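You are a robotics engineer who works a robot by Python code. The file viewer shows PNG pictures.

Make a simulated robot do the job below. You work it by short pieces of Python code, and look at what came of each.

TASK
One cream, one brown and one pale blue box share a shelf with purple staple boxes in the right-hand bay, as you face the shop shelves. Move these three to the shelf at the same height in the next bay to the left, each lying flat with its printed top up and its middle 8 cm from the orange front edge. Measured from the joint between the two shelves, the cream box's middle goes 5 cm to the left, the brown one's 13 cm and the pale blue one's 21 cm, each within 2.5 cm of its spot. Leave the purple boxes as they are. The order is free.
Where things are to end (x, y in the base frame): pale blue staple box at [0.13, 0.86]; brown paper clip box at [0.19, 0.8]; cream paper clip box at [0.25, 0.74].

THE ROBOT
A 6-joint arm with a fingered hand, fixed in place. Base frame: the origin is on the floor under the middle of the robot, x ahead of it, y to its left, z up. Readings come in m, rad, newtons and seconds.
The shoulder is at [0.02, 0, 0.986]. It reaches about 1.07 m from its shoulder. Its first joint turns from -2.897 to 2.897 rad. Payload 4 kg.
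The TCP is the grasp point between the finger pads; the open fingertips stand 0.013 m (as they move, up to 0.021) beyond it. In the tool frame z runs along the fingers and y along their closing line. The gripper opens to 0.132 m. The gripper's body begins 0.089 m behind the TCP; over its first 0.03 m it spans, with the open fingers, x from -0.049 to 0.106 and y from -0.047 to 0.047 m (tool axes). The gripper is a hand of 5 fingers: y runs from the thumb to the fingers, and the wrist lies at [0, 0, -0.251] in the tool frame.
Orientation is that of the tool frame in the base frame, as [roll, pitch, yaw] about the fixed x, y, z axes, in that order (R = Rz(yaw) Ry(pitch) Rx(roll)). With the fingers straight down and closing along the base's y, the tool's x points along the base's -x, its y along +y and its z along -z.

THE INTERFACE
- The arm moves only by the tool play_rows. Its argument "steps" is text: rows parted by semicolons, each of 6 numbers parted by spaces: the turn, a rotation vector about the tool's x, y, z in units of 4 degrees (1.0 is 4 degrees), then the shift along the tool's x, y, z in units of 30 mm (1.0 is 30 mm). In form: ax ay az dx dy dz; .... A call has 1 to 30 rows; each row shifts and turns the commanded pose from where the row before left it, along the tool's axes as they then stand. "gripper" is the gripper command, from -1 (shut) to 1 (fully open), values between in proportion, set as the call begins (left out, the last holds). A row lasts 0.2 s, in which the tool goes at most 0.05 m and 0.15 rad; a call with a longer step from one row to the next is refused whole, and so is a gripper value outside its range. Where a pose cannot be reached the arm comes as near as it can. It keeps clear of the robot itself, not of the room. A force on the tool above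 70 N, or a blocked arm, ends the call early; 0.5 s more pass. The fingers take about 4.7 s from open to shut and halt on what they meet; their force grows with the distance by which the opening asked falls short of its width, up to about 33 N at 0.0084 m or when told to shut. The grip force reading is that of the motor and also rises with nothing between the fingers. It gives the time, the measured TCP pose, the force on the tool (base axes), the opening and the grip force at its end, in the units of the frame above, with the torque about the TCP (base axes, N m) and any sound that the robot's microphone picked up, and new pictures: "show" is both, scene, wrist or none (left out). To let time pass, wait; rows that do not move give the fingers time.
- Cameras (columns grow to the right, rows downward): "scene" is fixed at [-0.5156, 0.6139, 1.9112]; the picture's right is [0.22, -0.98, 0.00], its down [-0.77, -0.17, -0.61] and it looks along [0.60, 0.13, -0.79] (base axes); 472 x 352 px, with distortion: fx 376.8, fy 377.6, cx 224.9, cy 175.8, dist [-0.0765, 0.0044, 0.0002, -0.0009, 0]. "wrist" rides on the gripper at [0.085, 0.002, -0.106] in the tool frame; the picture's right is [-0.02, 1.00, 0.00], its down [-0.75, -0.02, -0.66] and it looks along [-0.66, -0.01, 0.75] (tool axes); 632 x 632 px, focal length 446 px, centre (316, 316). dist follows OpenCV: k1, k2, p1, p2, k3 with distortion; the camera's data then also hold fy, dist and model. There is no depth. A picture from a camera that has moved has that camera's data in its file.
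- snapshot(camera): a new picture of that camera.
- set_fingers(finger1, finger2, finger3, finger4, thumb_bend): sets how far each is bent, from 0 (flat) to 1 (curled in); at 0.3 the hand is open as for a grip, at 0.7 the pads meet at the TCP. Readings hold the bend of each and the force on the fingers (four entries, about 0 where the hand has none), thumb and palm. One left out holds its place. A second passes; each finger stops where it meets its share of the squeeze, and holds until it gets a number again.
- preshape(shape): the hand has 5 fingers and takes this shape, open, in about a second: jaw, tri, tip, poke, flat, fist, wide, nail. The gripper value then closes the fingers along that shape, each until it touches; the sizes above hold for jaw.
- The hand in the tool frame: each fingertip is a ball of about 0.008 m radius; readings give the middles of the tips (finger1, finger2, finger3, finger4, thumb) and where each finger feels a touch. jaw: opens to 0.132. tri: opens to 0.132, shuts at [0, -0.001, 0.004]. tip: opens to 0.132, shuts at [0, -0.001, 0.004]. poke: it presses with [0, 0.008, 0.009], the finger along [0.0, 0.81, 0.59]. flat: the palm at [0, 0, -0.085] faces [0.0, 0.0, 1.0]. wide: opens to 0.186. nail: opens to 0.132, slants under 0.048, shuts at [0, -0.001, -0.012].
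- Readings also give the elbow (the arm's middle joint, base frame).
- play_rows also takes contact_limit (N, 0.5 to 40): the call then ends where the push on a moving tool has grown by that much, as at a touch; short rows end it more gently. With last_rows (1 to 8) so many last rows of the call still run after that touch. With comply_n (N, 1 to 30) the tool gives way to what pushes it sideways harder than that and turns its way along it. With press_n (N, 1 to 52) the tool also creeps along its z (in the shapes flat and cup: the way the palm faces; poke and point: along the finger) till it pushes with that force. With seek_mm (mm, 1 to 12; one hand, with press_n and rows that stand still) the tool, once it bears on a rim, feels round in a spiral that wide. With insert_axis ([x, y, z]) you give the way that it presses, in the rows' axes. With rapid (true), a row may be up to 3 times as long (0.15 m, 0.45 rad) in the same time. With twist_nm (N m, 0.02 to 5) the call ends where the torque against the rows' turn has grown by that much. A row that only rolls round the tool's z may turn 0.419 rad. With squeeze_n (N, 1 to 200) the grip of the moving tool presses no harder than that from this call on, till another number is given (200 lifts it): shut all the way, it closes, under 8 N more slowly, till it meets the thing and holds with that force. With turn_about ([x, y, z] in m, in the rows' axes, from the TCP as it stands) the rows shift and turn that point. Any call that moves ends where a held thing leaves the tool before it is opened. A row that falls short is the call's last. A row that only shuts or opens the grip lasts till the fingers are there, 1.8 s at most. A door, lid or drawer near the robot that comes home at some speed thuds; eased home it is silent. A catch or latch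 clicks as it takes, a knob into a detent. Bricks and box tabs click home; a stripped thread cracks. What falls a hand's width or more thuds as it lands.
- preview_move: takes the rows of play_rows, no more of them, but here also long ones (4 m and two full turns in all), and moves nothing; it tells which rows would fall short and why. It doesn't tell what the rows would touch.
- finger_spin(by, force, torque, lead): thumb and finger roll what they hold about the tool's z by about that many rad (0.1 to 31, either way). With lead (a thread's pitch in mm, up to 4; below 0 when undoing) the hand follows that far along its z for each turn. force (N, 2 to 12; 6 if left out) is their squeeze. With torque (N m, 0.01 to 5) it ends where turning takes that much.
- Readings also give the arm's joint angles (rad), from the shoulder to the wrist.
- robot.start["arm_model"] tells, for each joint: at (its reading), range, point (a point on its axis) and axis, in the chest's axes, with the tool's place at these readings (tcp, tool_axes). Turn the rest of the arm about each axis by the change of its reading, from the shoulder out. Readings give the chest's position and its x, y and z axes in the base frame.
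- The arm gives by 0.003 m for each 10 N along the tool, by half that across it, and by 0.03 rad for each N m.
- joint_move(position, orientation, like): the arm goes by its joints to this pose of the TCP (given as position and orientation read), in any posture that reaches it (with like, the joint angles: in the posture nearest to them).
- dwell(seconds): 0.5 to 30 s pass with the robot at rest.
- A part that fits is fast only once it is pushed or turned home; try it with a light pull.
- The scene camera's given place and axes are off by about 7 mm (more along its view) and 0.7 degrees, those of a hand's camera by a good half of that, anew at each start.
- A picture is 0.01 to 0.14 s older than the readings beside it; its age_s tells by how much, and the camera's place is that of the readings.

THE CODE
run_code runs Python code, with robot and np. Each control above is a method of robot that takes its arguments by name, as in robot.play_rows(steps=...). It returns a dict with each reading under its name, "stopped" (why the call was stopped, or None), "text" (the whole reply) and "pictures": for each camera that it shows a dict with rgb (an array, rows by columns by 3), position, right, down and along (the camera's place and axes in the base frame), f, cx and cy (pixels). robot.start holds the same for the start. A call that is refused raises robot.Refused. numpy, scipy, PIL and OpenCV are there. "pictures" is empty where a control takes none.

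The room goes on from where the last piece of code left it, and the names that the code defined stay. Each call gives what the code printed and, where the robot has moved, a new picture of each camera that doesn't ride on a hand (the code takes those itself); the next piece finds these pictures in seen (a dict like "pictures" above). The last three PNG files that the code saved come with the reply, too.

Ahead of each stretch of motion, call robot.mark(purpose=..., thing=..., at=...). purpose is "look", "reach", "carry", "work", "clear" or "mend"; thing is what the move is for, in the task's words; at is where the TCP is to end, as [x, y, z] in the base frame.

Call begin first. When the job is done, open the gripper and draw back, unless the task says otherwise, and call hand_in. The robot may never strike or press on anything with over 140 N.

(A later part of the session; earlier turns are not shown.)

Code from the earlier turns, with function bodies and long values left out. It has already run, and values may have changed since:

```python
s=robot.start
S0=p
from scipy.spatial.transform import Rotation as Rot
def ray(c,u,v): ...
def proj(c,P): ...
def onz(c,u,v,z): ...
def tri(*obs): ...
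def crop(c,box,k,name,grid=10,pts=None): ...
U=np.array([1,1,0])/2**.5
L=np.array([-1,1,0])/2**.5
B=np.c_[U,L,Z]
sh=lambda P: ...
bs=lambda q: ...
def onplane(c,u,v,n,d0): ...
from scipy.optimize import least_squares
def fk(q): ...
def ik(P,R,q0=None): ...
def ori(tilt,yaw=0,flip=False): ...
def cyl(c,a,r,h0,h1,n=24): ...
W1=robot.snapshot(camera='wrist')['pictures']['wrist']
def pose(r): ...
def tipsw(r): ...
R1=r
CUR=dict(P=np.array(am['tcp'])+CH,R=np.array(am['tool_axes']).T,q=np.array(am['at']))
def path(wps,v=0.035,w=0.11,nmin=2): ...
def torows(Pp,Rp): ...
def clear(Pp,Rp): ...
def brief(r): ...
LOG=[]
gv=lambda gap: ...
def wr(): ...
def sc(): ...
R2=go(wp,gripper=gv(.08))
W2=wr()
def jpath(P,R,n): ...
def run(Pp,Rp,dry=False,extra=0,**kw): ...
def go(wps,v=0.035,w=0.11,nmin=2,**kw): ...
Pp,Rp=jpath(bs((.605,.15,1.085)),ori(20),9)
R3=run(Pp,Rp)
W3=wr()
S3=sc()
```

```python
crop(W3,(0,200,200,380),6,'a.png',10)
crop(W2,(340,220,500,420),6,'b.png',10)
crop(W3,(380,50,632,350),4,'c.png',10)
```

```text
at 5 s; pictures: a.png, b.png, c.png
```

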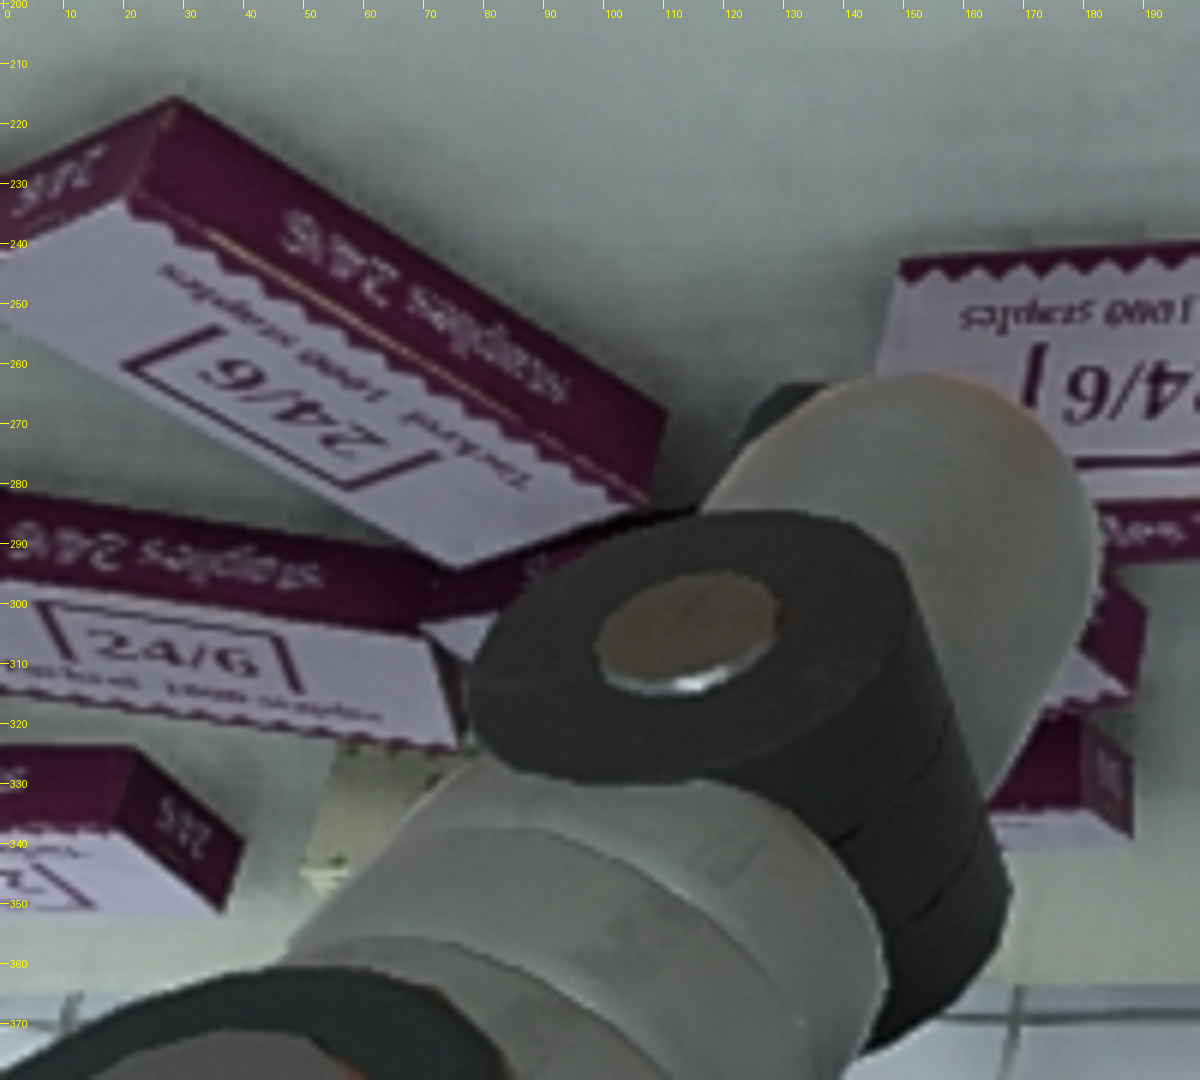

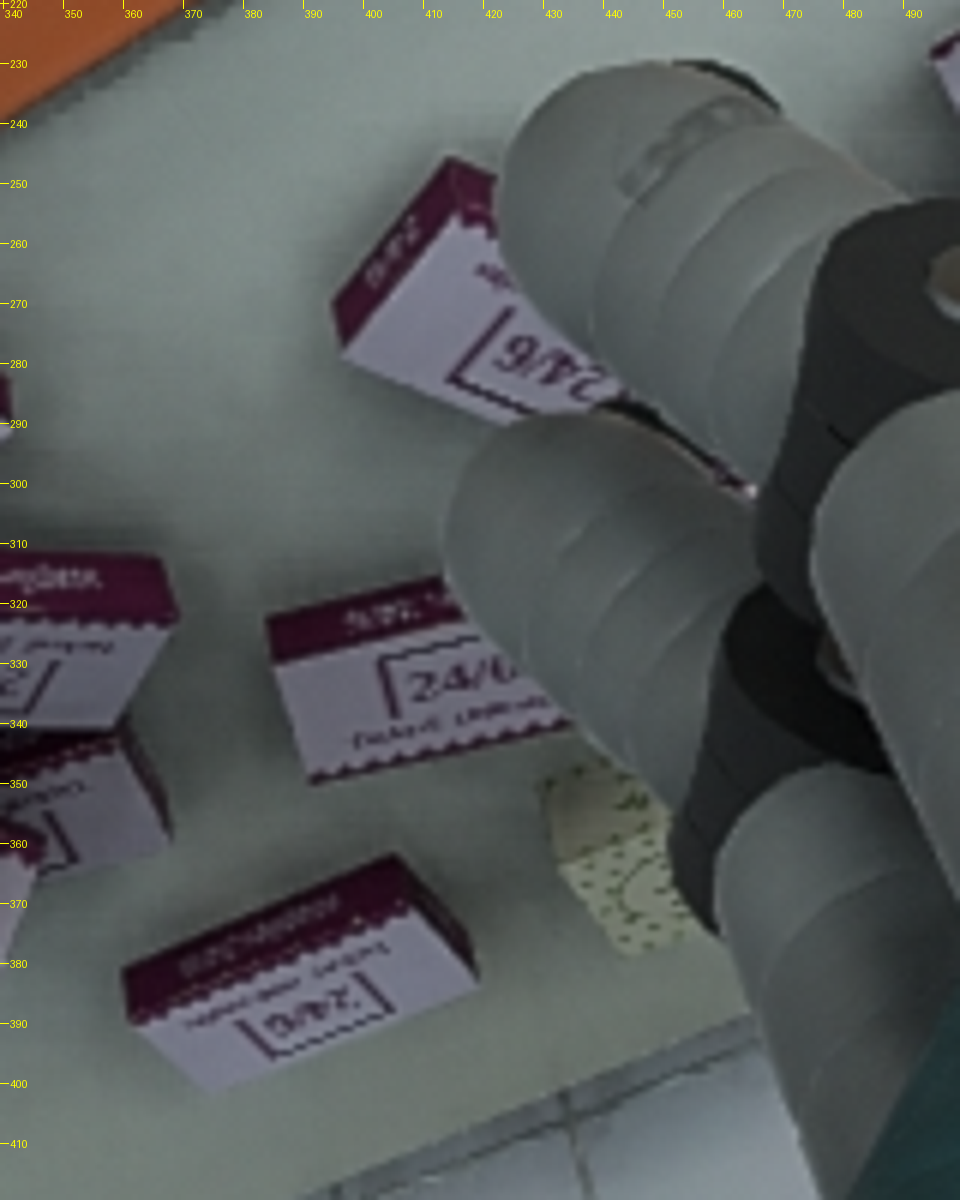

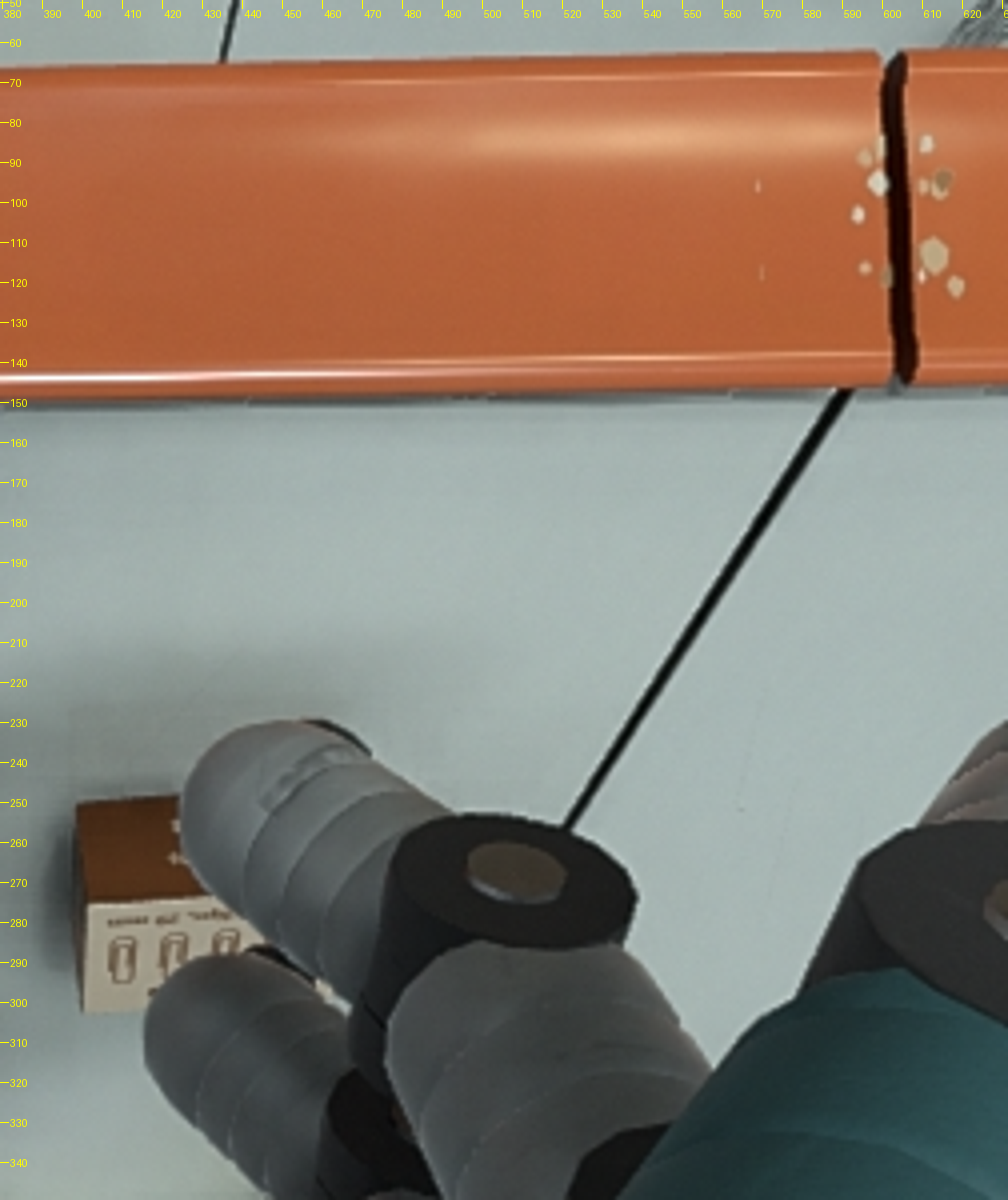

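```python
def adj(c,x):
    c2=dict(c);M=np.c_[c['right'],c['down'],c['along']];M=Rot.from_matrix(M).as_matrix()
    c2['position']=c['position']+M@x[:3];M=M@Rot.from_rotvec(x[3:6]).as_matrix()
    c2['right'],c2['down'],c2['along']=M.T;return c2
cams=dict(W1=W1,W2=W2,W3=W3,S=S0)
obs={
'sp1':dict(W1=(592.3,116.3),W2=(521.4,157),W3=(194.5,186)),
'sp2':dict(W1=(623.4,133.8),W2=(549,177.5),W3=(225.8,222.6)),
'bl_fr':dict(W1=(613.5,71),W2=(544.5,117.5),W3=(220.5,164.8),S=(302.5,144.6)),
'bl_br':dict(W2=(558.5,154),W3=(232,211.2),S=(296.5,139)),
'bl_fl':dict(W3=(346.4,162.6),S=(289.5,151.5)),
'bl_bl':dict(W3=(344,209.3),S=(283.5,145.5)),
'st_r':dict(W1=(569.3,194.3),W2=(494.3,228.5),W3=(149.4,242.7)),
'st_l':dict(W2=(564.8,185),W3=(242.3,237.7),S=(289.5,133.5)),
'st_tl':dict(W2=(583,206.3),W3=(238.2,280.5)),
'st_tl2':dict(W2=(588,216.3),W3=(243,290.3)),
'p1_b':dict(W1=(487.3,222),W2=(414.3,245.3),W3=(28.7,215.3),S=(322,124)),
'p1_f':dict(W1=(490.7,259.5),W2=(414,282.7),W3=(19.7,260.5)),
'p2_fl_b':dict(W1=(485.8,346.5),W2=(405.3,361.5),W3=(21.7,323.7),S=(314.7,93.5)),
'p2_bl_t':dict(W2=(419.5,383),W3=(36.5,351.5),S=(309.6,87)),
'cr_fr':dict(W2=(432.3,363.3),W3=(49.3,344.7),S=(309,91.7)),
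'br_fr':dict(W3=(400.8,274.8),S=(262.3,138.7)),
'br_br':dict(W3=(400.3,302.3),S=(255.5,133.3)),
'lip_j':dict(W3=(605.5,143),S=(258,170.6)),
'lip_jb':dict(W3=(602.5,63),S=(260,180.3)),
'lip_r':dict(W1=(201,393),S=(404.3,94.7)),
'low_r':dict(W1=(239,248),W2=(173.5,228),S=(376.3,153)),
'up_r':dict(W1=(334.6,459.7),W2=(252,456),S=(358.5,63)),
}
tipobs=[('W3',R3,(0,-.05,.003),(152.5,291.5)),('W3',R3,(.012,.047,.005),(451,256.5)),('W3',R3,(-.012,.047,.005),(439,312)),
('W1',R1,(0,-.076,.003),(72,292)),('W1',R1,(.012,.074,.005),(536,254.5)),
('S',s,(0,-.076,.003),(421.7,102)),('S',s,(.035,.074,.005),(369.5,101.7)),('S',R3,(.035,.101,-.011),(286.5,156)),('S',R3,(-.035,.101,-.011),(274,136.7))]
def bundle():
    global XW,XS,PT,CA
    names=list(obs);wc=[k for k in cams if k!='S']
    P0=np.array([tri(*[(cams[c],*p) for c,p in obs[n].items()])[0] for n in names])
    def unpack(x):
        ca={k:adj(cams[k],x[:6]+x[12+6*i:18+6*i]) for i,k in enumerate(wc)};ca['S']=adj(cams['S'],x[6:12])
        return ca,x[12+6*len(wc):].reshape(-1,3)
    def f(x):
        ca,P=unpack(x);r=[]
        for n,p in zip(names,P):
            for c,px in obs[n].items(): r+=list((proj(ca[c],p)[0]-px)/0.6)
        for c,rd,t,px in tipobs:
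            T,R=pose(rd);r+=list((proj(ca[c],T+R@t)[0]-px)/(0.8 if c=='S' else 2.5))
        r+=list(x[:6]/[.003,.003,.007,.006,.006,.006])+list(x[6:12]/[.007,.007,.014,.012,.012,.012])
        for i in range(len(wc)): r+=list(x[12+6*i:18+6*i]/[.0005,.0005,.0005,.0015,.0015,.0015])
        return np.array(r)
    o=least_squares(f,np.r_[np.zeros(12+6*len(wc)),P0.ravel()],loss='soft_l1',x_scale=0.001)
    XW,XS=o.x[:6],o.x[6:12];CA,P=unpack(o.x);PT=dict(zip(names,P));print('XW',XW,'XS',XS,'cost',o.cost)
    for n in names: print(n,sh(PT[n]),{c:tuple(float(v) for v in (proj(CA[c],PT[n])[0]-px).round(1)) for c,px in obs[n].items()})
    for c,rd,t,px in tipobs:
        T,R=pose(rd);print(c,t,(proj(CA[c],T+R@t)[0]-px).round(1))
bundle()
```

```text
XW [ 0.0052  0.0013 -0.0094  0.001   0.0005 -0.0007] XS [ 0.0049  0.0046 -0.0111  0.0043  0.0081 -0.0011] cost 13.908774267761142
sp1 [0.6676 0.0827 0.9692] {'W1': (-0.1, 0.0), 'W2': (0.1, -0.0), 'W3': (-0.0, -0.0)}
sp2 [0.6998 0.0946 0.9691] {'W1': (0.0, -0.1), 'W2': (-0.1, 0.1), 'W3': (0.0, 0.0)}
bl_fr [0.6397 0.1051 0.9826] {'W1': (0.8, 0.2), 'W2': (0.2, 0.3), 'W3': (-0.2, -0.8), 'S': (0.5, 0.1)}
bl_br [0.6739 0.1047 0.983 ] {'W2': (0.1, 0.1), 'W3': (-0.0, -0.2), 'S': (0.1, -0.7)}
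bl_fl [0.6342 0.1691 0.9893] {'W3': (-0.0, 0.1), 'S': (0.1, 0.5)}
bl_bl [0.6667 0.1689 0.9896] {'W3': (-0.0, 0.0), 'S': (0.0, 0.2)}
st_r [0.7183 0.0387 0.97  ] {'W1': (-0.1, -0.0), 'W2': (-0.2, -0.2), 'W3': (0.2, 0.3)}
st_l [0.7141 0.1029 0.9701] {'W2': (-0.2, -0.2), 'W3': (-0.0, 0.2), 'S': (-0.3, 0.1)}
st_tl [0.7149 0.1029 1.0039] {'W2': (-0.1, -0.0), 'W3': (0.1, 0.1)}
st_tl2 [0.7279 0.1038 1.003 ] {'W2': (-0.1, -0.0), 'W3': (0.1, 0.1)}
p1_b [ 0.6895 -0.0277  0.9698] {'W1': (-0.1, -0.2), 'W2': (0.0, 0.1), 'W3': (-0.0, 0.1), 'S': (-0.4, 0.1)}
p1_f [ 0.718  -0.0464  0.9835] {'W1': (-0.2, 0.0), 'W2': (0.2, -0.0), 'W3': (-0.0, 0.0)}
p2_fl_b [ 0.8331 -0.1195  0.9696] {'W1': (-0.3, -0.4), 'W2': (-0.1, 0.1), 'W3': (0.1, 0.3), 'S': (-0.3, -0.1)}
p2_bl_t [ 0.8645 -0.1199  0.9828] {'W2': (0.0, -0.1), 'W3': (0.0, -0.0), 'S': (0.2, -0.8)}
cr_fr [ 0.8313 -0.0867  0.9914] {'W2': (0.5, 0.5), 'W3': (-0.1, -0.4), 'S': (0.3, 0.4)}
br_fr [0.7314 0.2095 0.9897] {'W3': (0.0, -0.0), 'S': (0.0, -0.2)}
br_br [0.765  0.2138 0.9914] {'W3': (0.0, -0.1), 'S': (0.1, -0.7)}
lip_j [0.6339 0.2974 0.979 ] {'W3': (0.0, -0.0), 'S': (-0.1, -0.4)}
lip_jb [0.6159 0.2976 0.9425] {'W3': (-0.0, 0.1), 'S': (0.2, 0.6)}
lip_r [ 0.6429 -0.4347  0.9626] {'W1': (0.1, 0.0), 'S': (0.1, 0.1)}
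low_r [ 0.6404 -0.4196  0.6248] {'W1': (-0.0, 0.1), 'W2': (-0.1, -0.1), 'S': (-0.3, -0.2)}
up_r [ 0.8935 -0.4301  0.96  ] {'W1': (0.1, 0.2), 'W2': (-0.1, -0.1), 'S': (0.0, 0.1)}
W3 (0, -0.05, 0.003) [-0.4  1.5]
W3 (0.012, 0.047, 0.005) [ 0.6 -2.3]
W3 (-0.012, 0.047, 0.005) [0.2 0.3]
W1 (0, -0.076, 0.003) [0.4 3.1]
W1 (0.012, 0.074, 0.005) [-2.1 -0.8]
S (0, -0.076, 0.003) [ 0.1 -0.3]
S (0.035, 0.074, 0.005) [-0.2 -0. ]
S (0.035, 0.101, -0.011) [0.  0.6]
S (-0.035, 0.101, -0.011) [-0.1  0.5]
at 5 s; pictures: none, as the robot has not moved
```

```python
ZS=0.9695
q=np.array([sh(onz(CA['W3'],*obs[n]['W3'],.9832)) for n in('bl_fr','bl_br','bl_bl','bl_fl')]);print(q,q.mean(0))
j=np.array([sh(onz(CA['W3'],*p,ZS)) for p in((590.5,147),(521,256.5))]);print('joint',j)
lj=j[0,1]
print('lip',sh(onplane(CA['W3'],605.7,145.5,L,lj)),sh(onplane(CA['W3'],606,139,L,lj)),sh(onplane(CA['W3'],602.3,67,L,lj)))
for nm,px in dict(lip_top=(258,170.6),lip_bot=(260,180.3),back=(217,125),up_top=(270.3,66),up_bot=(273,81.5),up_back=(214,22)).items():
    print(nm,sh(onplane(CA['S'],*px,L,lj)),sh(onplane(CA['S'],*px,U,.636 if 'top' in nm else .62)))
b=sh(onz(CA['W3'],398.3,250,ZS));print('brown bottom',b,sh(onplane(CA['W3'],400.8,274.8,U,b[0])))
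print('back',sh(onz(CA['W3'],300,363,ZS)))
for p in((129,208),(169,190.5),(142,148),(106,162)):print('stack',sh(onz(CA['S'],*p,.9835)))
def orr(tilt,yaw=0,roll=0):
    # roll>0: finger side higher
    return Rot.from_euler('z',yaw,degrees=True).as_matrix()@Rot.from_rotvec(U*np.radians(roll)).as_matrix()@ori(tilt)
for yaw in (0,10,20,30,36):
    for roll in (0,3,6):
        out=[]
        for t in (10,15,20,25,30,35):
            qq,e=ik(bs((.70,.511,.984)),orr(t,yaw,roll),[-1.4,.9,0,.7,.2,1.1,-1.5]);out.append((t,round(float(e),3),round(float(qq[3]),2)))
        print(yaw,roll,out)
```

```text
[[0.6397 0.1053 0.9832]
 [0.6739 0.1048 0.9832]
 [0.6737 0.1693 0.9832]
 [0.6397 0.1695 0.9832]] [0.6567 0.1372 0.9832]
joint [[0.6444 0.2982 0.9695]
 [0.74   0.2979 0.9695]]
lip [0.6353 0.2982 0.9792] [0.6336 0.2982 0.9766] [0.6176 0.2982 0.9431]
lip_top [0.6322 0.2982 0.9793] [0.636  0.2949 0.9731]
lip_bot [0.6167 0.2982 0.9455] [0.62   0.2952 0.9397]
back [0.88   0.2982 0.9764] [0.62  0.457 1.274]
up_top [0.6327 0.2982 1.3763] [0.636  0.2954 1.3732]
up_bot [0.6162 0.2982 1.3414] [0.62   0.2948 1.3375]
up_back [0.889  0.2982 1.3662] [0.62   0.4607 1.5446]
brown bottom [0.7305 0.2094 0.9695] [0.7305 0.2093 0.9904]
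back [0.9292 0.1299 0.9695]
stack [0.7187 0.7052 0.9835]
stack [0.7119 0.5755 0.9835]
stack [0.9158 0.5712 0.9835]
stack [0.9231 0.6965 0.9835]
0 0 [(10, 0.047, 0.37), (15, 0.039, 0.42), (20, 0.029, 0.44), (25, 0.019, 0.44), (30, 0.009, 0.44), (35, 0.0, 0.56)]
0 3 [(10, 0.036, 0.29), (15, 0.028, 0.38), (20, 0.019, 0.41), (25, 0.01, 0.42), (30, 0.0, 0.45), (35, 0.0, 0.74)]
0 6 [(10, 0.026, 0.22), (15, 0.018, 0.33), (20, 0.01, 0.38), (25, 0.0, 0.4), (30, 0.0, 0.7), (35, 0.0, 0.84)]
10 0 [(10, 0.041, 0.32), (15, 0.03, 0.39), (20, 0.018, 0.4), (25, 0.006, 0.41), (30, 0.0, 0.67), (35, 0.0, 0.85)]
10 3 [(10, 0.032, 0.22), (15, 0.021, 0.33), (20, 0.009, 0.37), (25, 0.0, 0.54), (30, 0.0, 0.76), (35, 0.0, 0.91)]
10 6 [(10, 0.026, 0.2), (15, 0.012, 0.25), (20, 0.001, 0.32), (25, 0.0, 0.67), (30, 0.0, 0.83), (35, 0.0, 0.96)]
20 0 [(10, 0.036, 0.26), (15, 0.022, 0.33), (20, 0.008, 0.36), (25, 0.0, 0.6), (30, 0.0, 0.81), (35, 0.0, 0.96)]
20 3 [(10, 0.029, 0.2), (15, 0.015, 0.25), (20, 0.001, 0.3), (25, 0.0, 0.68), (30, 0.0, 0.86), (35, 0.0, 0.99)]
20 6 [(10, 0.029, 0.26), (15, 0.011, 0.23), (20, 0.0, 0.47), (25, 0.0, 0.73), (30, 0.0, 0.89), (35, 0.0, 1.02)]
30 0 [(10, 0.032, 0.21), (15, 0.016, 0.25), (20, 0.0, 0.28), (25, 0.0, 0.69), (30, 0.0, 0.88), (35, 0.0, 1.02)]
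30 3 [(10, 0.031, 0.22), (15, 0.014, 0.22), (20, 0.0, 0.41), (25, 0.0, 0.71), (30, 0.0, 0.89), (35, 0.0, 1.03)]
30 6 [(10, 0.035, 0.33), (15, 0.017, 0.32), (20, 0.0, 0.41), (25, 0.0, 0.73), (30, 0.0, 0.9), (35, 0.0, 1.04)]
36 0 [(10, 0.031, 0.2), (15, 0.014, 0.2), (20, 0.0, 0.39), (25, 0.0, 0.7), (30, 0.0, 0.89), (35, 0.0, 1.03)]
36 3 [(10, 0.033, 0.25), (15, 0.016, 0.28), (20, 0.0, 0.35), (25, 0.0, 0.71), (30, 0.0, 0.89), (35, 0.0, 1.03)]
36 6 [(10, 0.039, 0.36), (15, 0.021, 0.36), (20, 0.003, 0.34), (25, 0.0, 0.7), (30, 0.0, 0.89), (35, 0.0, 1.03)]
at 5 s; pictures: none, as the robot has not moved
```

```python
def sync():
    CUR['P'],CUR['R']=pose(LOG[-1])
def tcp(G,R): return bs(G)-R@np.array([0,-.0005,.004])
def previewto(P,R): print(robot.preview_move(steps='; '.join(torows(*path([(P,R)]))))['text'].split('\n')[0])
sync()
for t,y in((23,12),(22,15),(24,10),(25,8)):
    Rr=orr(t,y,3.5)
    for h in (.013,.04): previewto(tcp((.698,.508,ZS+h),Rr),Rr)
Rg=orr(17,0,2.2)
R4=go([(tcp((.654,.1372,ZS+.036),Rg),Rg)],v=.025)
W4=wr();c=adj(W4,XW)
box=bs(q)
crop(W4,(100,130,540,400),3,'b.png',20,pts=proj(c,np.r_[box,tipsw(R4),[PT['sp1'],PT['sp2'],PT['st_l'],PT['st_tl']]]))
```

```text
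every row is in reach
every row is in reach
every row is in reach
every row is in reach
every row is in reach
every row is in reach
every row is in reach
every row is in reach
5 rows {'upper': np.float64(0.026), 'ikerr': np.float64(0.0), 'elbow': np.float64(1.55)}
stopped None t 6.3 shelf pos [0.6534 0.1377 1.0094] cmd [0.6528 0.1376 1.0093] rot err [ 0.16 -0.05  0.54]
  wrist_force [-0.1, 0.2, -0.2]
  finger_gap 0.0788
  finger_force 0.2
  bend [0.01, 0.46, 0.46, 0.01, 0.46]
  finger forces [0.0, 0.1, 0.0, 0.0, 0.1, 0.0]
  fingertips [[0.0348, 0.1025, -0.011], [0.0129, 0.048, 0.0049], [-0.012, 0.0477, 0.006], [-0.0348, 0.1021, -0.0112], [0.0002, -0.05, 0.0024]]
  joint angles [-1.037, 0.476, 0.0, 1.552, 0.051, 0.81, -1.365]
 * joints allow a turn about the tool's z of [4.363, -1.571]
at 6 s; pictures: scene, b.png
```

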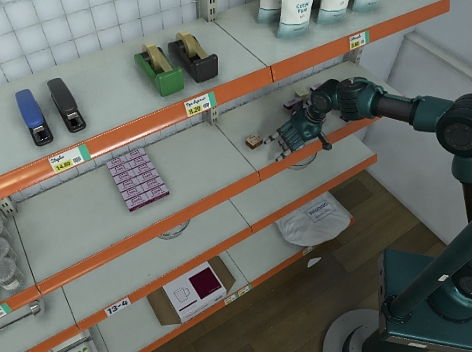

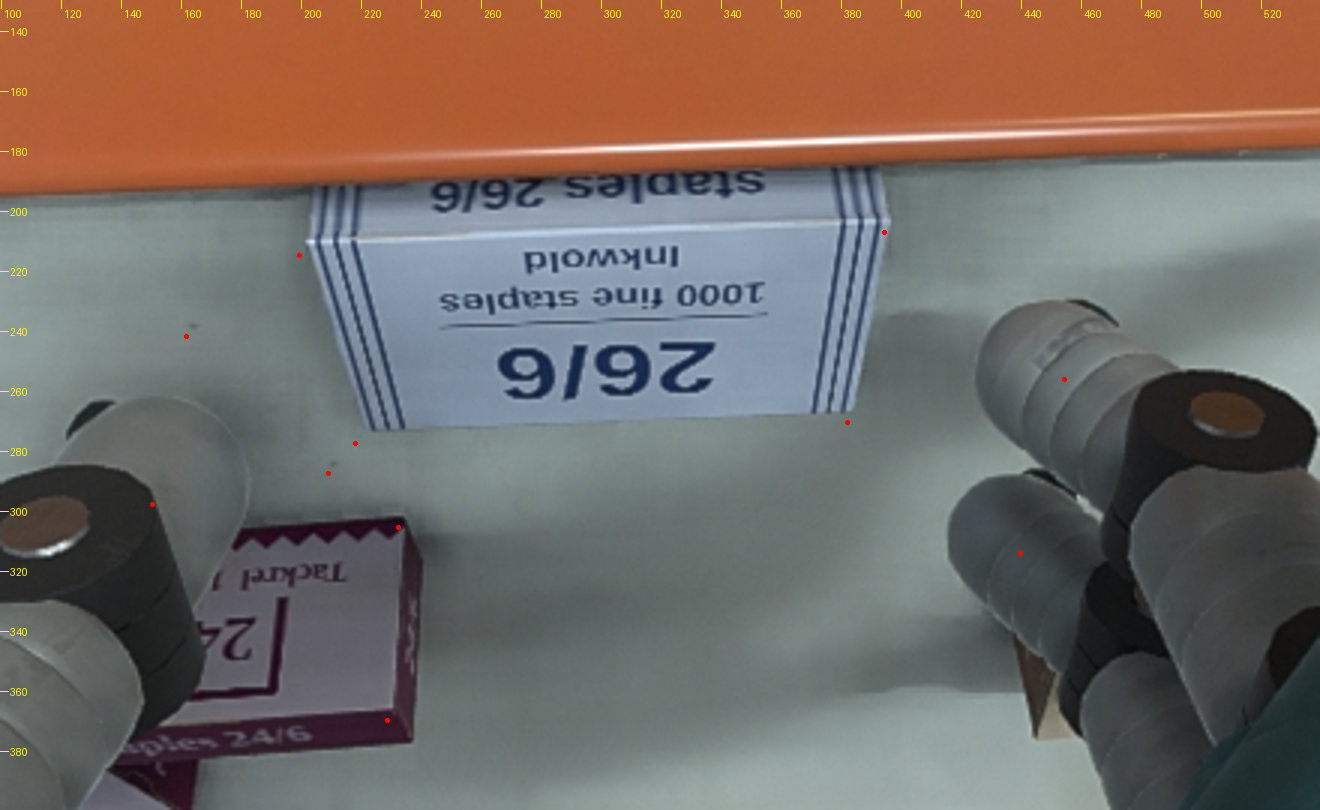

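```python
cams['W4']=W4
for n,p in dict(sp1=(163.8,238.2),sp2=(210.7,284),bl_fr=(201.3,209.7),bl_br=(220.7,273.5),bl_bl=(384.3,266.3),bl_fl=(396.5,202.3),st_l=(234.7,301.8),st_tl=(231,366),st_tl2=(237.2,376.8),br_br=(443.2,375.8)).items(): obs[n]['W4']=p
bundle()
```

```text
XW [ 0.0047  0.002  -0.0094  0.0021  0.0016 -0.0013] XS [ 0.0044  0.0045 -0.0154  0.0037  0.0069 -0.0005] cost 20.046678523836693
sp1 [0.6677 0.0829 0.9687] {'W1': (-0.1, 0.0), 'W2': (0.1, -0.0), 'W3': (0.0, 0.0), 'W4': (-0.0, 0.0)}
sp2 [0.7    0.0948 0.9686] {'W1': (-0.1, -0.1), 'W2': (-0.2, 0.0), 'W3': (0.1, -0.0), 'W4': (0.1, 0.1)}
bl_fr [0.6397 0.1053 0.9824] {'W1': (0.9, 0.3), 'W2': (0.2, 0.4), 'W3': (-0.1, -0.6), 'S': (0.7, 0.0), 'W4': (-0.0, -0.1)}
bl_br [0.6743 0.105  0.9824] {'W2': (0.2, 0.1), 'W3': (0.3, -0.1), 'S': (0.3, -0.7), 'W4': (-0.2, -0.1)}
bl_fl [0.6383 0.1694 0.984 ] {'W3': (-0.3, -0.3), 'S': (-0.7, 0.6), 'W4': (0.1, 0.2)}
bl_bl [0.6712 0.1693 0.9848] {'W3': (-0.2, -0.5), 'S': (-0.7, 0.3), 'W4': (0.1, 0.3)}
st_r [0.7186 0.0389 0.9694] {'W1': (-0.1, -0.0), 'W2': (-0.2, -0.2), 'W3': (0.2, 0.3)}
st_l [0.7149 0.1032 0.9689] {'W2': (-0.2, -0.1), 'W3': (0.4, 0.0), 'S': (-0.2, 0.2), 'W4': (-0.2, 0.1)}
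st_tl [0.7155 0.1032 1.0031] {'W2': (-0.1, -0.1), 'W3': (0.3, 0.1), 'W4': (-0.2, 0.0)}
st_tl2 [0.728  0.1041 1.0028] {'W2': (-0.0, -0.1), 'W3': (0.1, 0.3), 'W4': (-0.1, -0.1)}
p1_b [ 0.6899 -0.0278  0.9691] {'W1': (-0.1, -0.1), 'W2': (0.0, 0.1), 'W3': (-0.0, 0.0), 'S': (-0.3, 0.0)}
p1_f [ 0.7186 -0.0465  0.9828] {'W1': (-0.2, 0.0), 'W2': (0.2, -0.0), 'W3': (-0.0, 0.0)}
p2_fl_b [ 0.8343 -0.1197  0.9684] {'W1': (-0.3, -0.4), 'W2': (-0.1, 0.1), 'W3': (0.1, 0.2), 'S': (-0.3, -0.1)}
p2_bl_t [ 0.8659 -0.1201  0.9817] {'W2': (0.0, -0.1), 'W3': (0.0, -0.0), 'S': (0.2, -0.7)}
cr_fr [ 0.8325 -0.0869  0.9903] {'W2': (0.5, 0.5), 'W3': (-0.1, -0.4), 'S': (0.4, 0.4)}
br_fr [0.7329 0.2101 0.9882] {'W3': (0.0, -0.0), 'S': (0.0, -0.2)}
br_br [0.7671 0.2141 0.9901] {'W3': (-0.5, 0.4), 'S': (0.1, -0.9), 'W4': (0.4, -0.4)}
lip_j [0.6346 0.2986 0.9776] {'W3': (0.0, -0.0), 'S': (-0.1, -0.3)}
lip_jb [0.6165 0.2988 0.9407] {'W3': (-0.0, 0.1), 'S': (0.2, 0.8)}
lip_r [ 0.6462 -0.441   0.957 ] {'W1': (0.0, 0.0), 'S': (0.1, 0.1)}
low_r [ 0.6415 -0.4217  0.6208] {'W1': (-0.0, 0.1), 'W2': (-0.1, -0.1), 'S': (-0.3, -0.2)}
up_r [ 0.8953 -0.4312  0.9584] {'W1': (0.1, 0.2), 'W2': (-0.1, -0.1), 'S': (0.0, 0.1)}
W3 (0, -0.05, 0.003) [-0.6  1.9]
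W3 (0.012, 0.047, 0.005) [ 0.5 -1.8]
W3 (-0.012, 0.047, 0.005) [0.1 0.8]
W1 (0, -0.076, 0.003) [1.  1.7]
W1 (0.012, 0.074, 0.005) [-1.3 -1.9]
S (0, -0.076, 0.003) [ 0.  -0.3]
S (0.035, 0.074, 0.005) [-0.2 -0. ]
S (0.035, 0.101, -0.011) [0.4 0.5]
S (-0.035, 0.101, -0.011) [0.3 0.4]
at 6 s; pictures: none, as the robot has not moved
```

```python
ZS=0.969
R5=go([(tcp((.6585,.1372,ZS+.0113),Rg),Rg)],v=.008,contact_limit=3)
print(sh(tipsw(R5)))
W5=wr();c=adj(W5,XW)
crop(W5,(100,150,540,420),3,'b.png',20,pts=proj(c,np.r_[[PT[k] for k in('bl_fr','bl_br','bl_fl','bl_bl')],tipsw(R5),[PT['sp1'],PT['sp2'],PT['st_l'],PT['st_tl']]]))
```

```text
5 rows {'upper': np.float64(0.041), 'ikerr': np.float64(0.0), 'elbow': np.float64(1.55)}
stopped stopped in row 5: the force on the tool changed by as much as was asked; the commanded pose now lies on the row's line, as far along as the tool got t 8.2 shelf pos [0.6596 0.137  0.9857] cmd [0.6596 0.137  0.9857] rot err [0. 0. 0.]
  wrist_force [-0.4, 0.4, 0.4]
  finger_gap 0.0788
  finger_force 0.0
  bend [0.01, 0.46, 0.46, 0.01, 0.47]
  finger forces [0.1, 0.0, 0.0, 0.1, 0.4, 0.0]
  fingertips [[0.0348, 0.1025, -0.011], [0.0129, 0.048, 0.0049], [-0.012, 0.0477, 0.006], [-0.0348, 0.1021, -0.0112], [0.0002, -0.05, 0.0024]]
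  joint angles [-1.035, 0.504, 0.0, 1.573, 0.047, 0.763, -1.363]
 * touch [None, None, None, None, [0.0063, -0.0575, 0.0135]]
 * joints allow a turn about the tool's z of [4.363, -1.571]
 * stopped in row 5 the force on the tool changed by as much as was asked; the commanded pose now lies on the row's line, as far along as the tool got
[[0.6219 0.239  0.9899]
 [0.6482 0.1852 0.9791]
 [0.6723 0.1849 0.9854]
 [0.6883 0.2386 1.0108]
 [0.6607 0.0872 0.9814]]
at 8 s; pictures: scene, b.png
```

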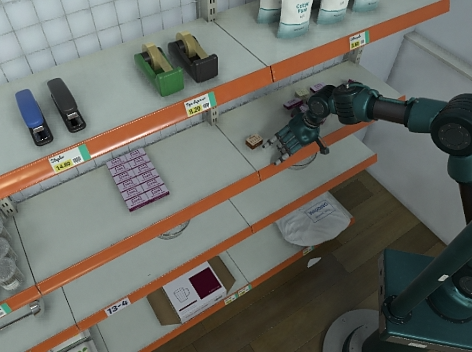

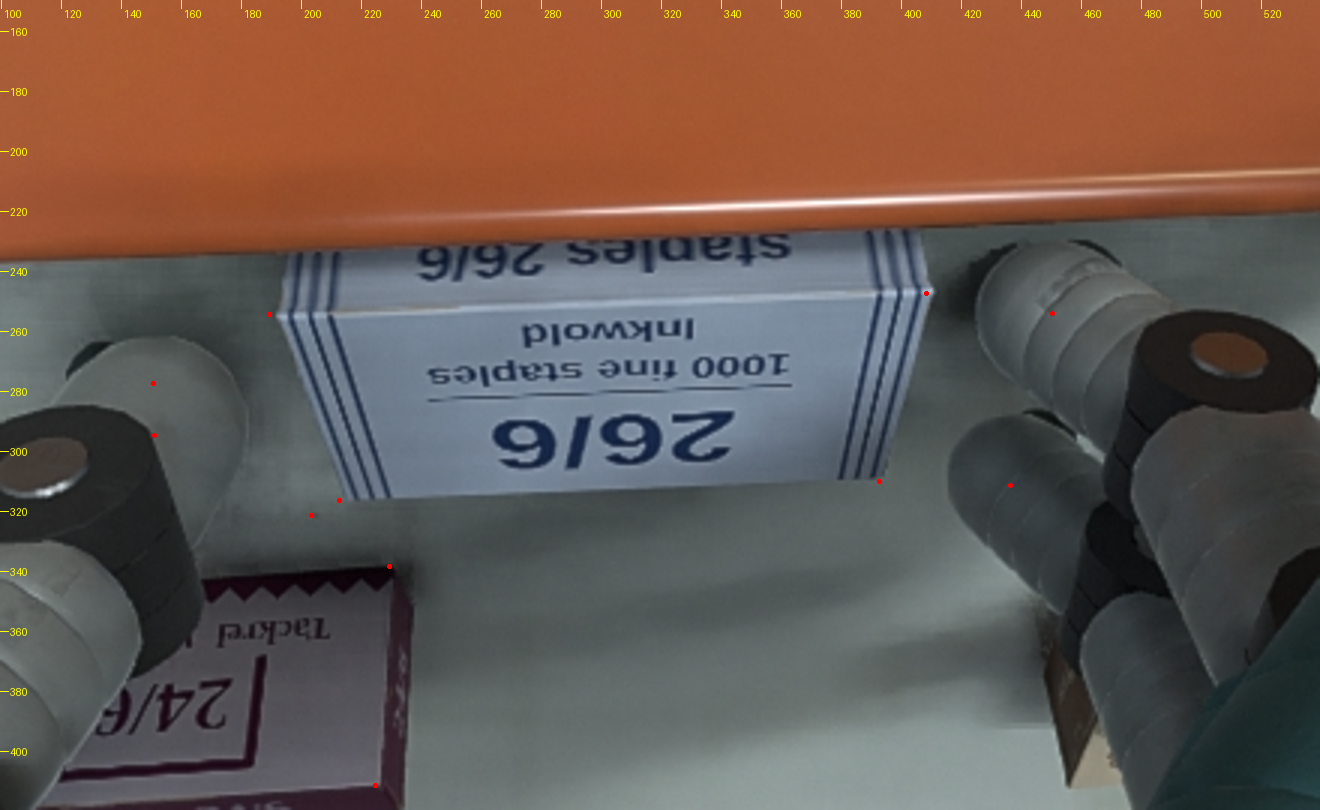

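```python
def grip(g,n=1,**kw):
    r=robot.play_rows(steps='; '.join(['0 0 0 0 0 0']*n),gripper=g,**kw);brief(r);LOG.append(r);return r
R6=grip(-1,squeeze_n=8)
print(sh(tipsw(R6)))
W6=wr();c=adj(W6,XW)
crop(W6,(100,150,540,420),3,'b.png',20,pts=proj(c,np.r_[[PT[k] for k in('bl_fr','bl_br','bl_fl','bl_bl')],tipsw(R6)]))
```

```text
stopped None t 10.1 shelf pos [0.6595 0.1371 0.9862] cmd [0.6596 0.137  0.9857] rot err [ 0.08 -0.   -0.15]
  wrist_force [0.3, 0.0, 1.3]
  finger_gap 0.06
  finger_force 8.1
  bend [0.14, 0.53, 0.53, 0.14, 0.51]
  finger forces [0.0, 4.3, 3.5, 0.1, 6.9, 0.0]
  fingertips [[0.0355, 0.0897, -0.0022], [0.0127, 0.0369, 0.005], [-0.012, 0.0363, 0.0056], [-0.0347, 0.0903, -0.0022], [-0.0001, -0.0417, 0.0025]]
  joint angles [-1.033, 0.504, 0.0, 1.573, 0.044, 0.763, -1.361]
 * mean force [-0.15, -0.04, 1.25]
 * touch [None, [0.0121, 0.0316, 0.0071], [-0.0112, 0.0306, 0.0082], None, [-0.0007, -0.035, 0.0041]]
 * joints allow a turn about the tool's z of [4.363, -1.571]
[[0.6242 0.2268 0.9814]
 [0.6486 0.1742 0.9791]
 [0.6723 0.1736 0.9859]
 [0.6912 0.2271 1.0023]
 [0.6607 0.0955 0.9822]]
at 10 s; pictures: scene, b.png
```

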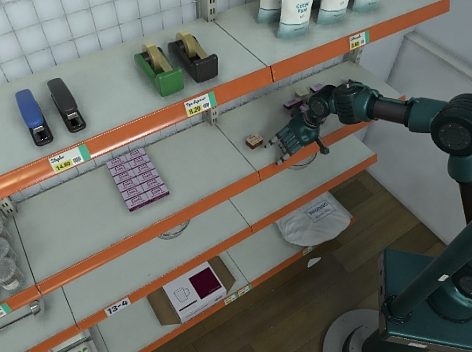

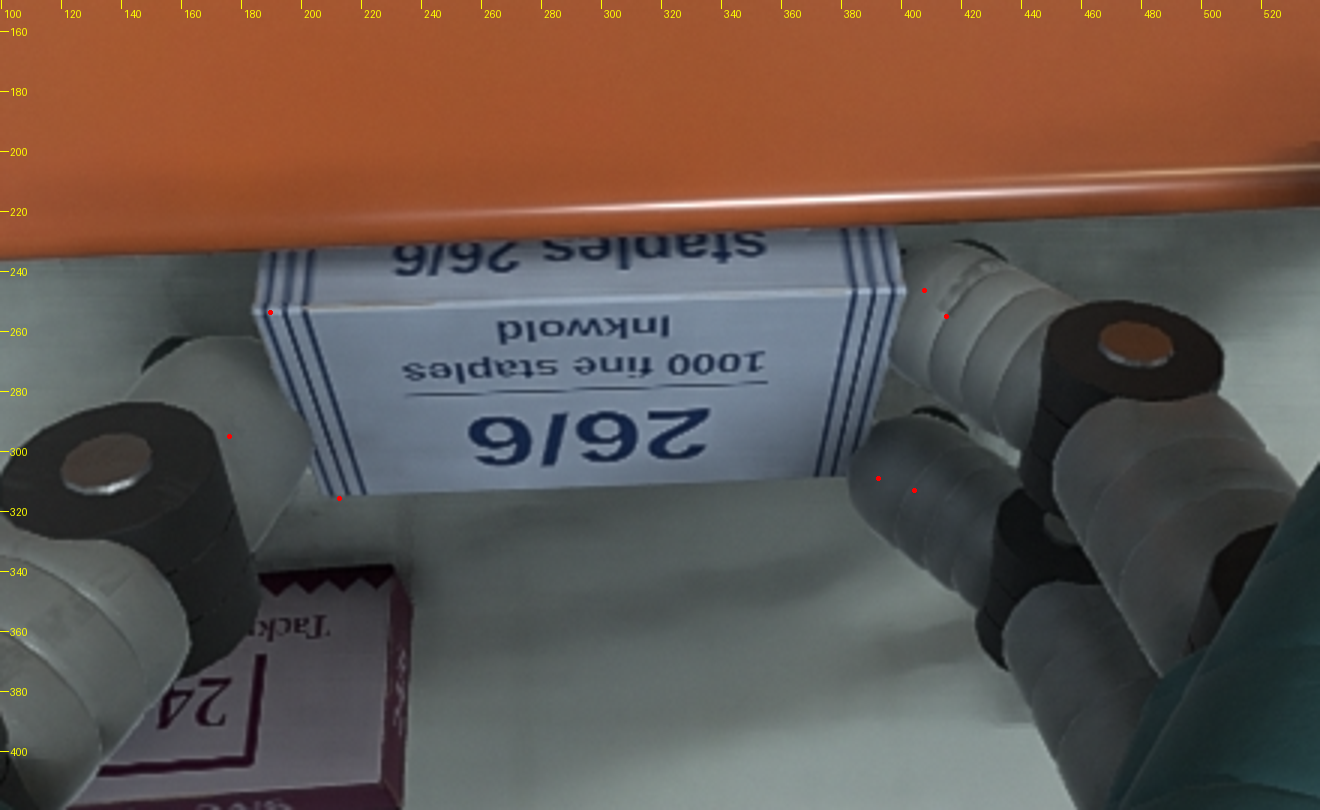

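```python
robot.mark(purpose='carry',thing='pale blue staple box',at=[0.134,0.853,0.986])
sync()
R7=go([(bs((.660,.1375,1.000)),Rg),(bs((.660,.145,1.015)),Rg)],v=.012)
W7=wr()
crop(W7,(100,150,540,420),3,'b.png',20)
```

```text
4 rows {'upper': np.float64(0.034), 'ikerr': np.float64(0.0), 'elbow': np.float64(1.51)}
stopped None t 11.5 shelf pos [0.6596 0.1451 1.0148] cmd [0.66  0.145 1.015] rot err [-0.36  0.41 -0.23]
  wrist_force [-0.3, -0.7, -0.8]
  finger_gap 0.0573
  finger_force 8.1
  bend [0.25, 0.52, 0.56, 0.25, 0.52]
  finger forces [0.1, 5.3, 2.0, 0.1, 7.0, 0.0]
  fingertips [[0.0349, 0.0789, 0.0033], [0.0114, 0.0377, 0.0053], [-0.0123, 0.0323, 0.005], [-0.0344, 0.0796, 0.0025], [-0.0001, -0.0416, 0.0027]]
  joint angles [-1.051, 0.492, 0.0, 1.504, 0.061, 0.853, -1.349]
 * touch [None, [0.0108, 0.0318, 0.0051], [-0.0098, 0.0306, 0.0131], None, [-0.0001, -0.033, 0.0035]]
 * joints allow a turn about the tool's z of [4.363, -1.571]
at 11 s; pictures: scene, b.png
```

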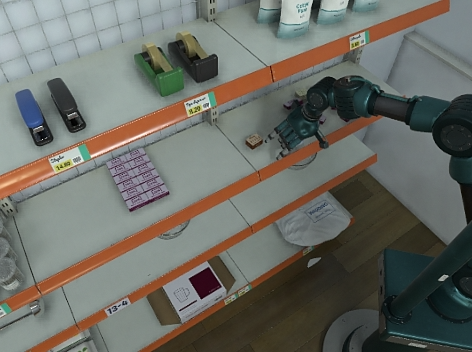

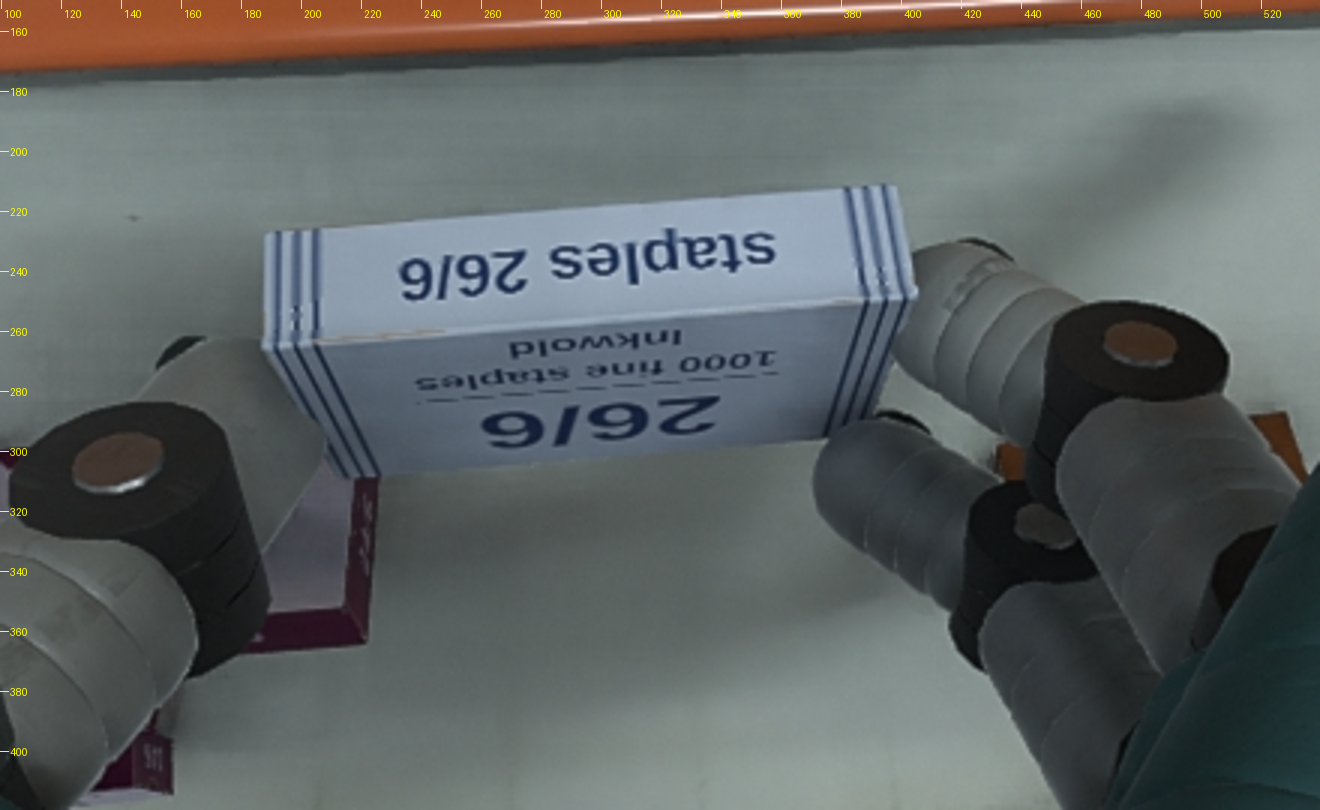

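```python
W8=wr()
crop(W8,(100,150,540,420),3,'b.png',20)
def boxfit(c,pts,dims,P0,R0=None):
    def f(x):
        R=Rot.from_rotvec(x[3:]).as_matrix()
        return np.concatenate([proj(c,bs(x[:3]+R@(np.array(k)*dims/2)))[0]-p for k,p in pts])
    o=least_squares(f,np.r_[P0,0,0,0],x_scale=[.001]*3+[.02]*3);print('centre',o.x[:3],'rot(u,l,z)',np.degrees(o.x[3:]),'res',np.abs(o.fun).max())
    return bs(o.x[:3]),B@Rot.from_rotvec(o.x[3:]).as_matrix()
DB=np.array([.0342,.0643,.014])
Pb,Rb=boxfit(adj(W7,XW),[((-1,-1,1),(186.7,265.5)),((-1,1,1),(405.3,248.3)),((1,-1,1),(213,309)),((-1,-1,-1),(187.5,227)),((-1,1,-1),(398.3,210.7))],DB,[.657,.143,1.005])
T,R=pose(R7)
print('tips in box',(tipsw(R7)-Pb)@Rb)
print('touch in box',[(T+R@t-Pb)@Rb for t in R7['touch'] if t])
```

```text
centre [0.6556 0.1438 1.0042] rot(u,l,z) [-1.9994 11.4366 -0.0724] res 1.6155945424174263
tips in box [[-0.0282  0.0808 -0.0022]
 [-0.0061  0.0392  0.004 ]
 [ 0.0147  0.0332  0.0149]
 [ 0.0327  0.0796  0.0309]
 [ 0.0035 -0.0404  0.0058]]
touch in box [array([-0.0056,  0.0333,  0.004 ]), array([0.0163, 0.0321, 0.0065]), array([ 0.0038, -0.0317,  0.0057])]
at 11 s; pictures: b.png
```

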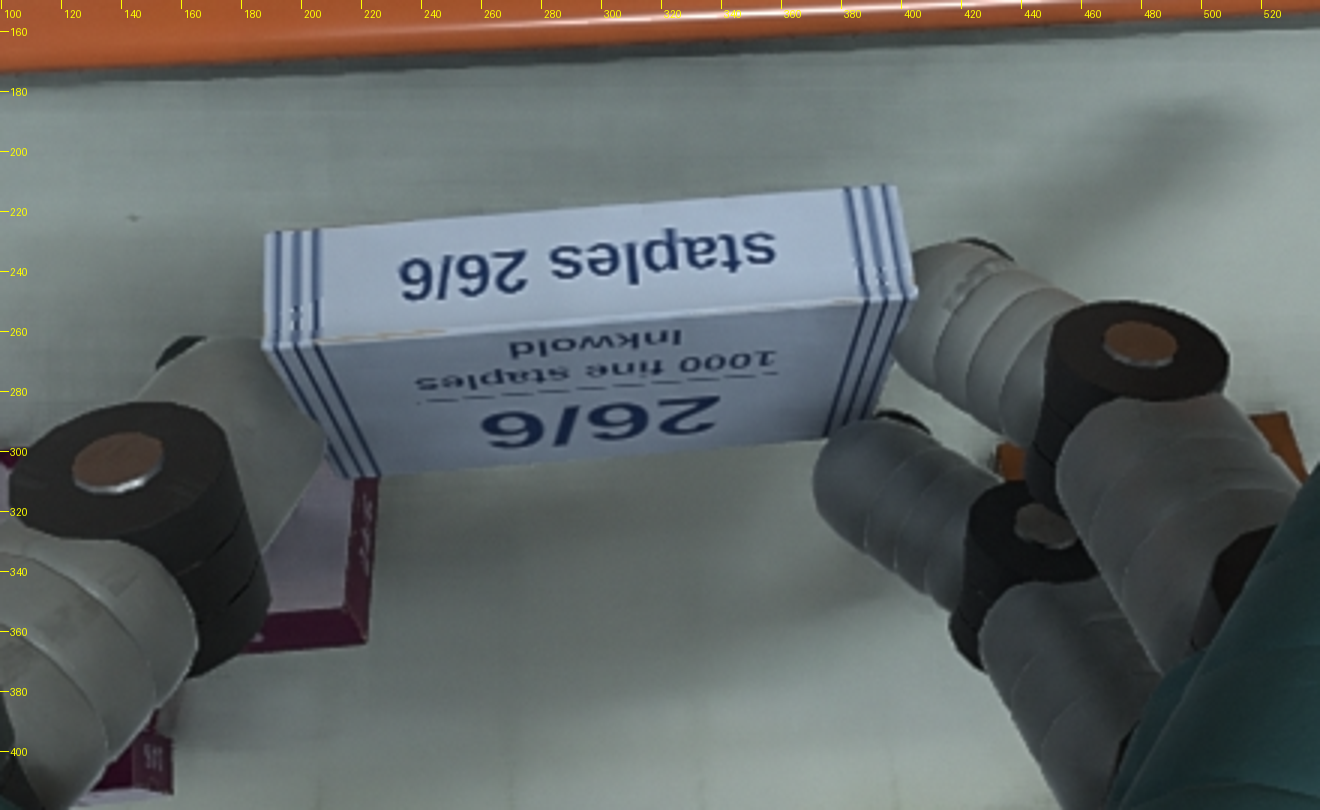

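```python
T,R=pose(R7);pb_t=R.T@(Pb-T);Rb_t=R.T@Rb
corn=np.array([[a,b,c] for a in(-1,1) for b in(-1,1) for c in(-1,1)])
def placepose(Rr,ul,dims):
    cs=(pb_t+(corn*dims/2)@Rb_t.T)@Rr.T
    P=bs((ul[0],ul[1],0))-Rr@pb_t;P[2]=ZS-cs[:,2].min()
    print('tcp',P,sh(P),'box rot',np.degrees(Rot.from_matrix(B.T@Rr@Rb_t).as_rotvec()),'\ntips',sh(np.array(LOG[-1]['fingertips'])@Rr.T+P));return P
Rpl=orr(25.5,6,5.5);Ppl=placepose(Rpl,(.699,.509),DB)
sync()
wp=[(bs((.668,.29,1.014)),orr(20,2,3.3)),(Ppl+bs((-.002,-.03,.022)),orr(25.2,5.8,5.3)),(Ppl+[0,0,.012],Rpl)]
R9=go(wp,v=.028)
W9=wr();S9=sc()
crop(W9,(0,50,632,500),2,'b.png',20)
crop(S9,(100,110,280,240),6,'a.png',20)
```

```text
tcp [0.1352 0.8564 0.9886] [0.7012 0.5099 0.9886] box rot [1.1483 2.476  5.7313] 
tips [[0.6629 0.5866 0.9782]
 [0.6892 0.5473 0.9825]
 [0.711  0.5432 0.9924]
 [0.725  0.5909 1.0087]
 [0.7067 0.4691 0.9822]]
18 rows {'upper': np.float64(0.032), 'ikerr': np.float64(0.0), 'elbow': np.float64(0.52)}
stopped None t 15.5 shelf pos [0.7008 0.5098 0.9998] cmd [0.7012 0.5099 1.0006] rot err [ 0.41 -0.07  0.12]
  wrist_force [-0.9, -0.3, -0.6]
  finger_gap 0.0573
  finger_force 7.5
  bend [0.26, 0.52, 0.56, 0.27, 0.52]
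  finger forces [0.0, 5.3, 1.9, 0.0, 7.1, 0.1]
  fingertips [[0.0358, 0.0788, 0.0038], [0.0114, 0.0377, 0.0053], [-0.0123, 0.0323, 0.005], [-0.0352, 0.0768, 0.0034], [-0.0001, -0.0416, 0.0027]]
  joint angles [-1.532, 1.014, 0.0, 0.574, 0.422, 1.094, -1.33]
 * touch [None, [0.0106, 0.032, 0.0048], [-0.0113, 0.0314, 0.0129], None, [0.0003, -0.0323, 0.0039]]
 * joints allow a turn about the tool's z of [4.538, -1.571]
at 16 s; pictures: scene, b.png, a.png
```

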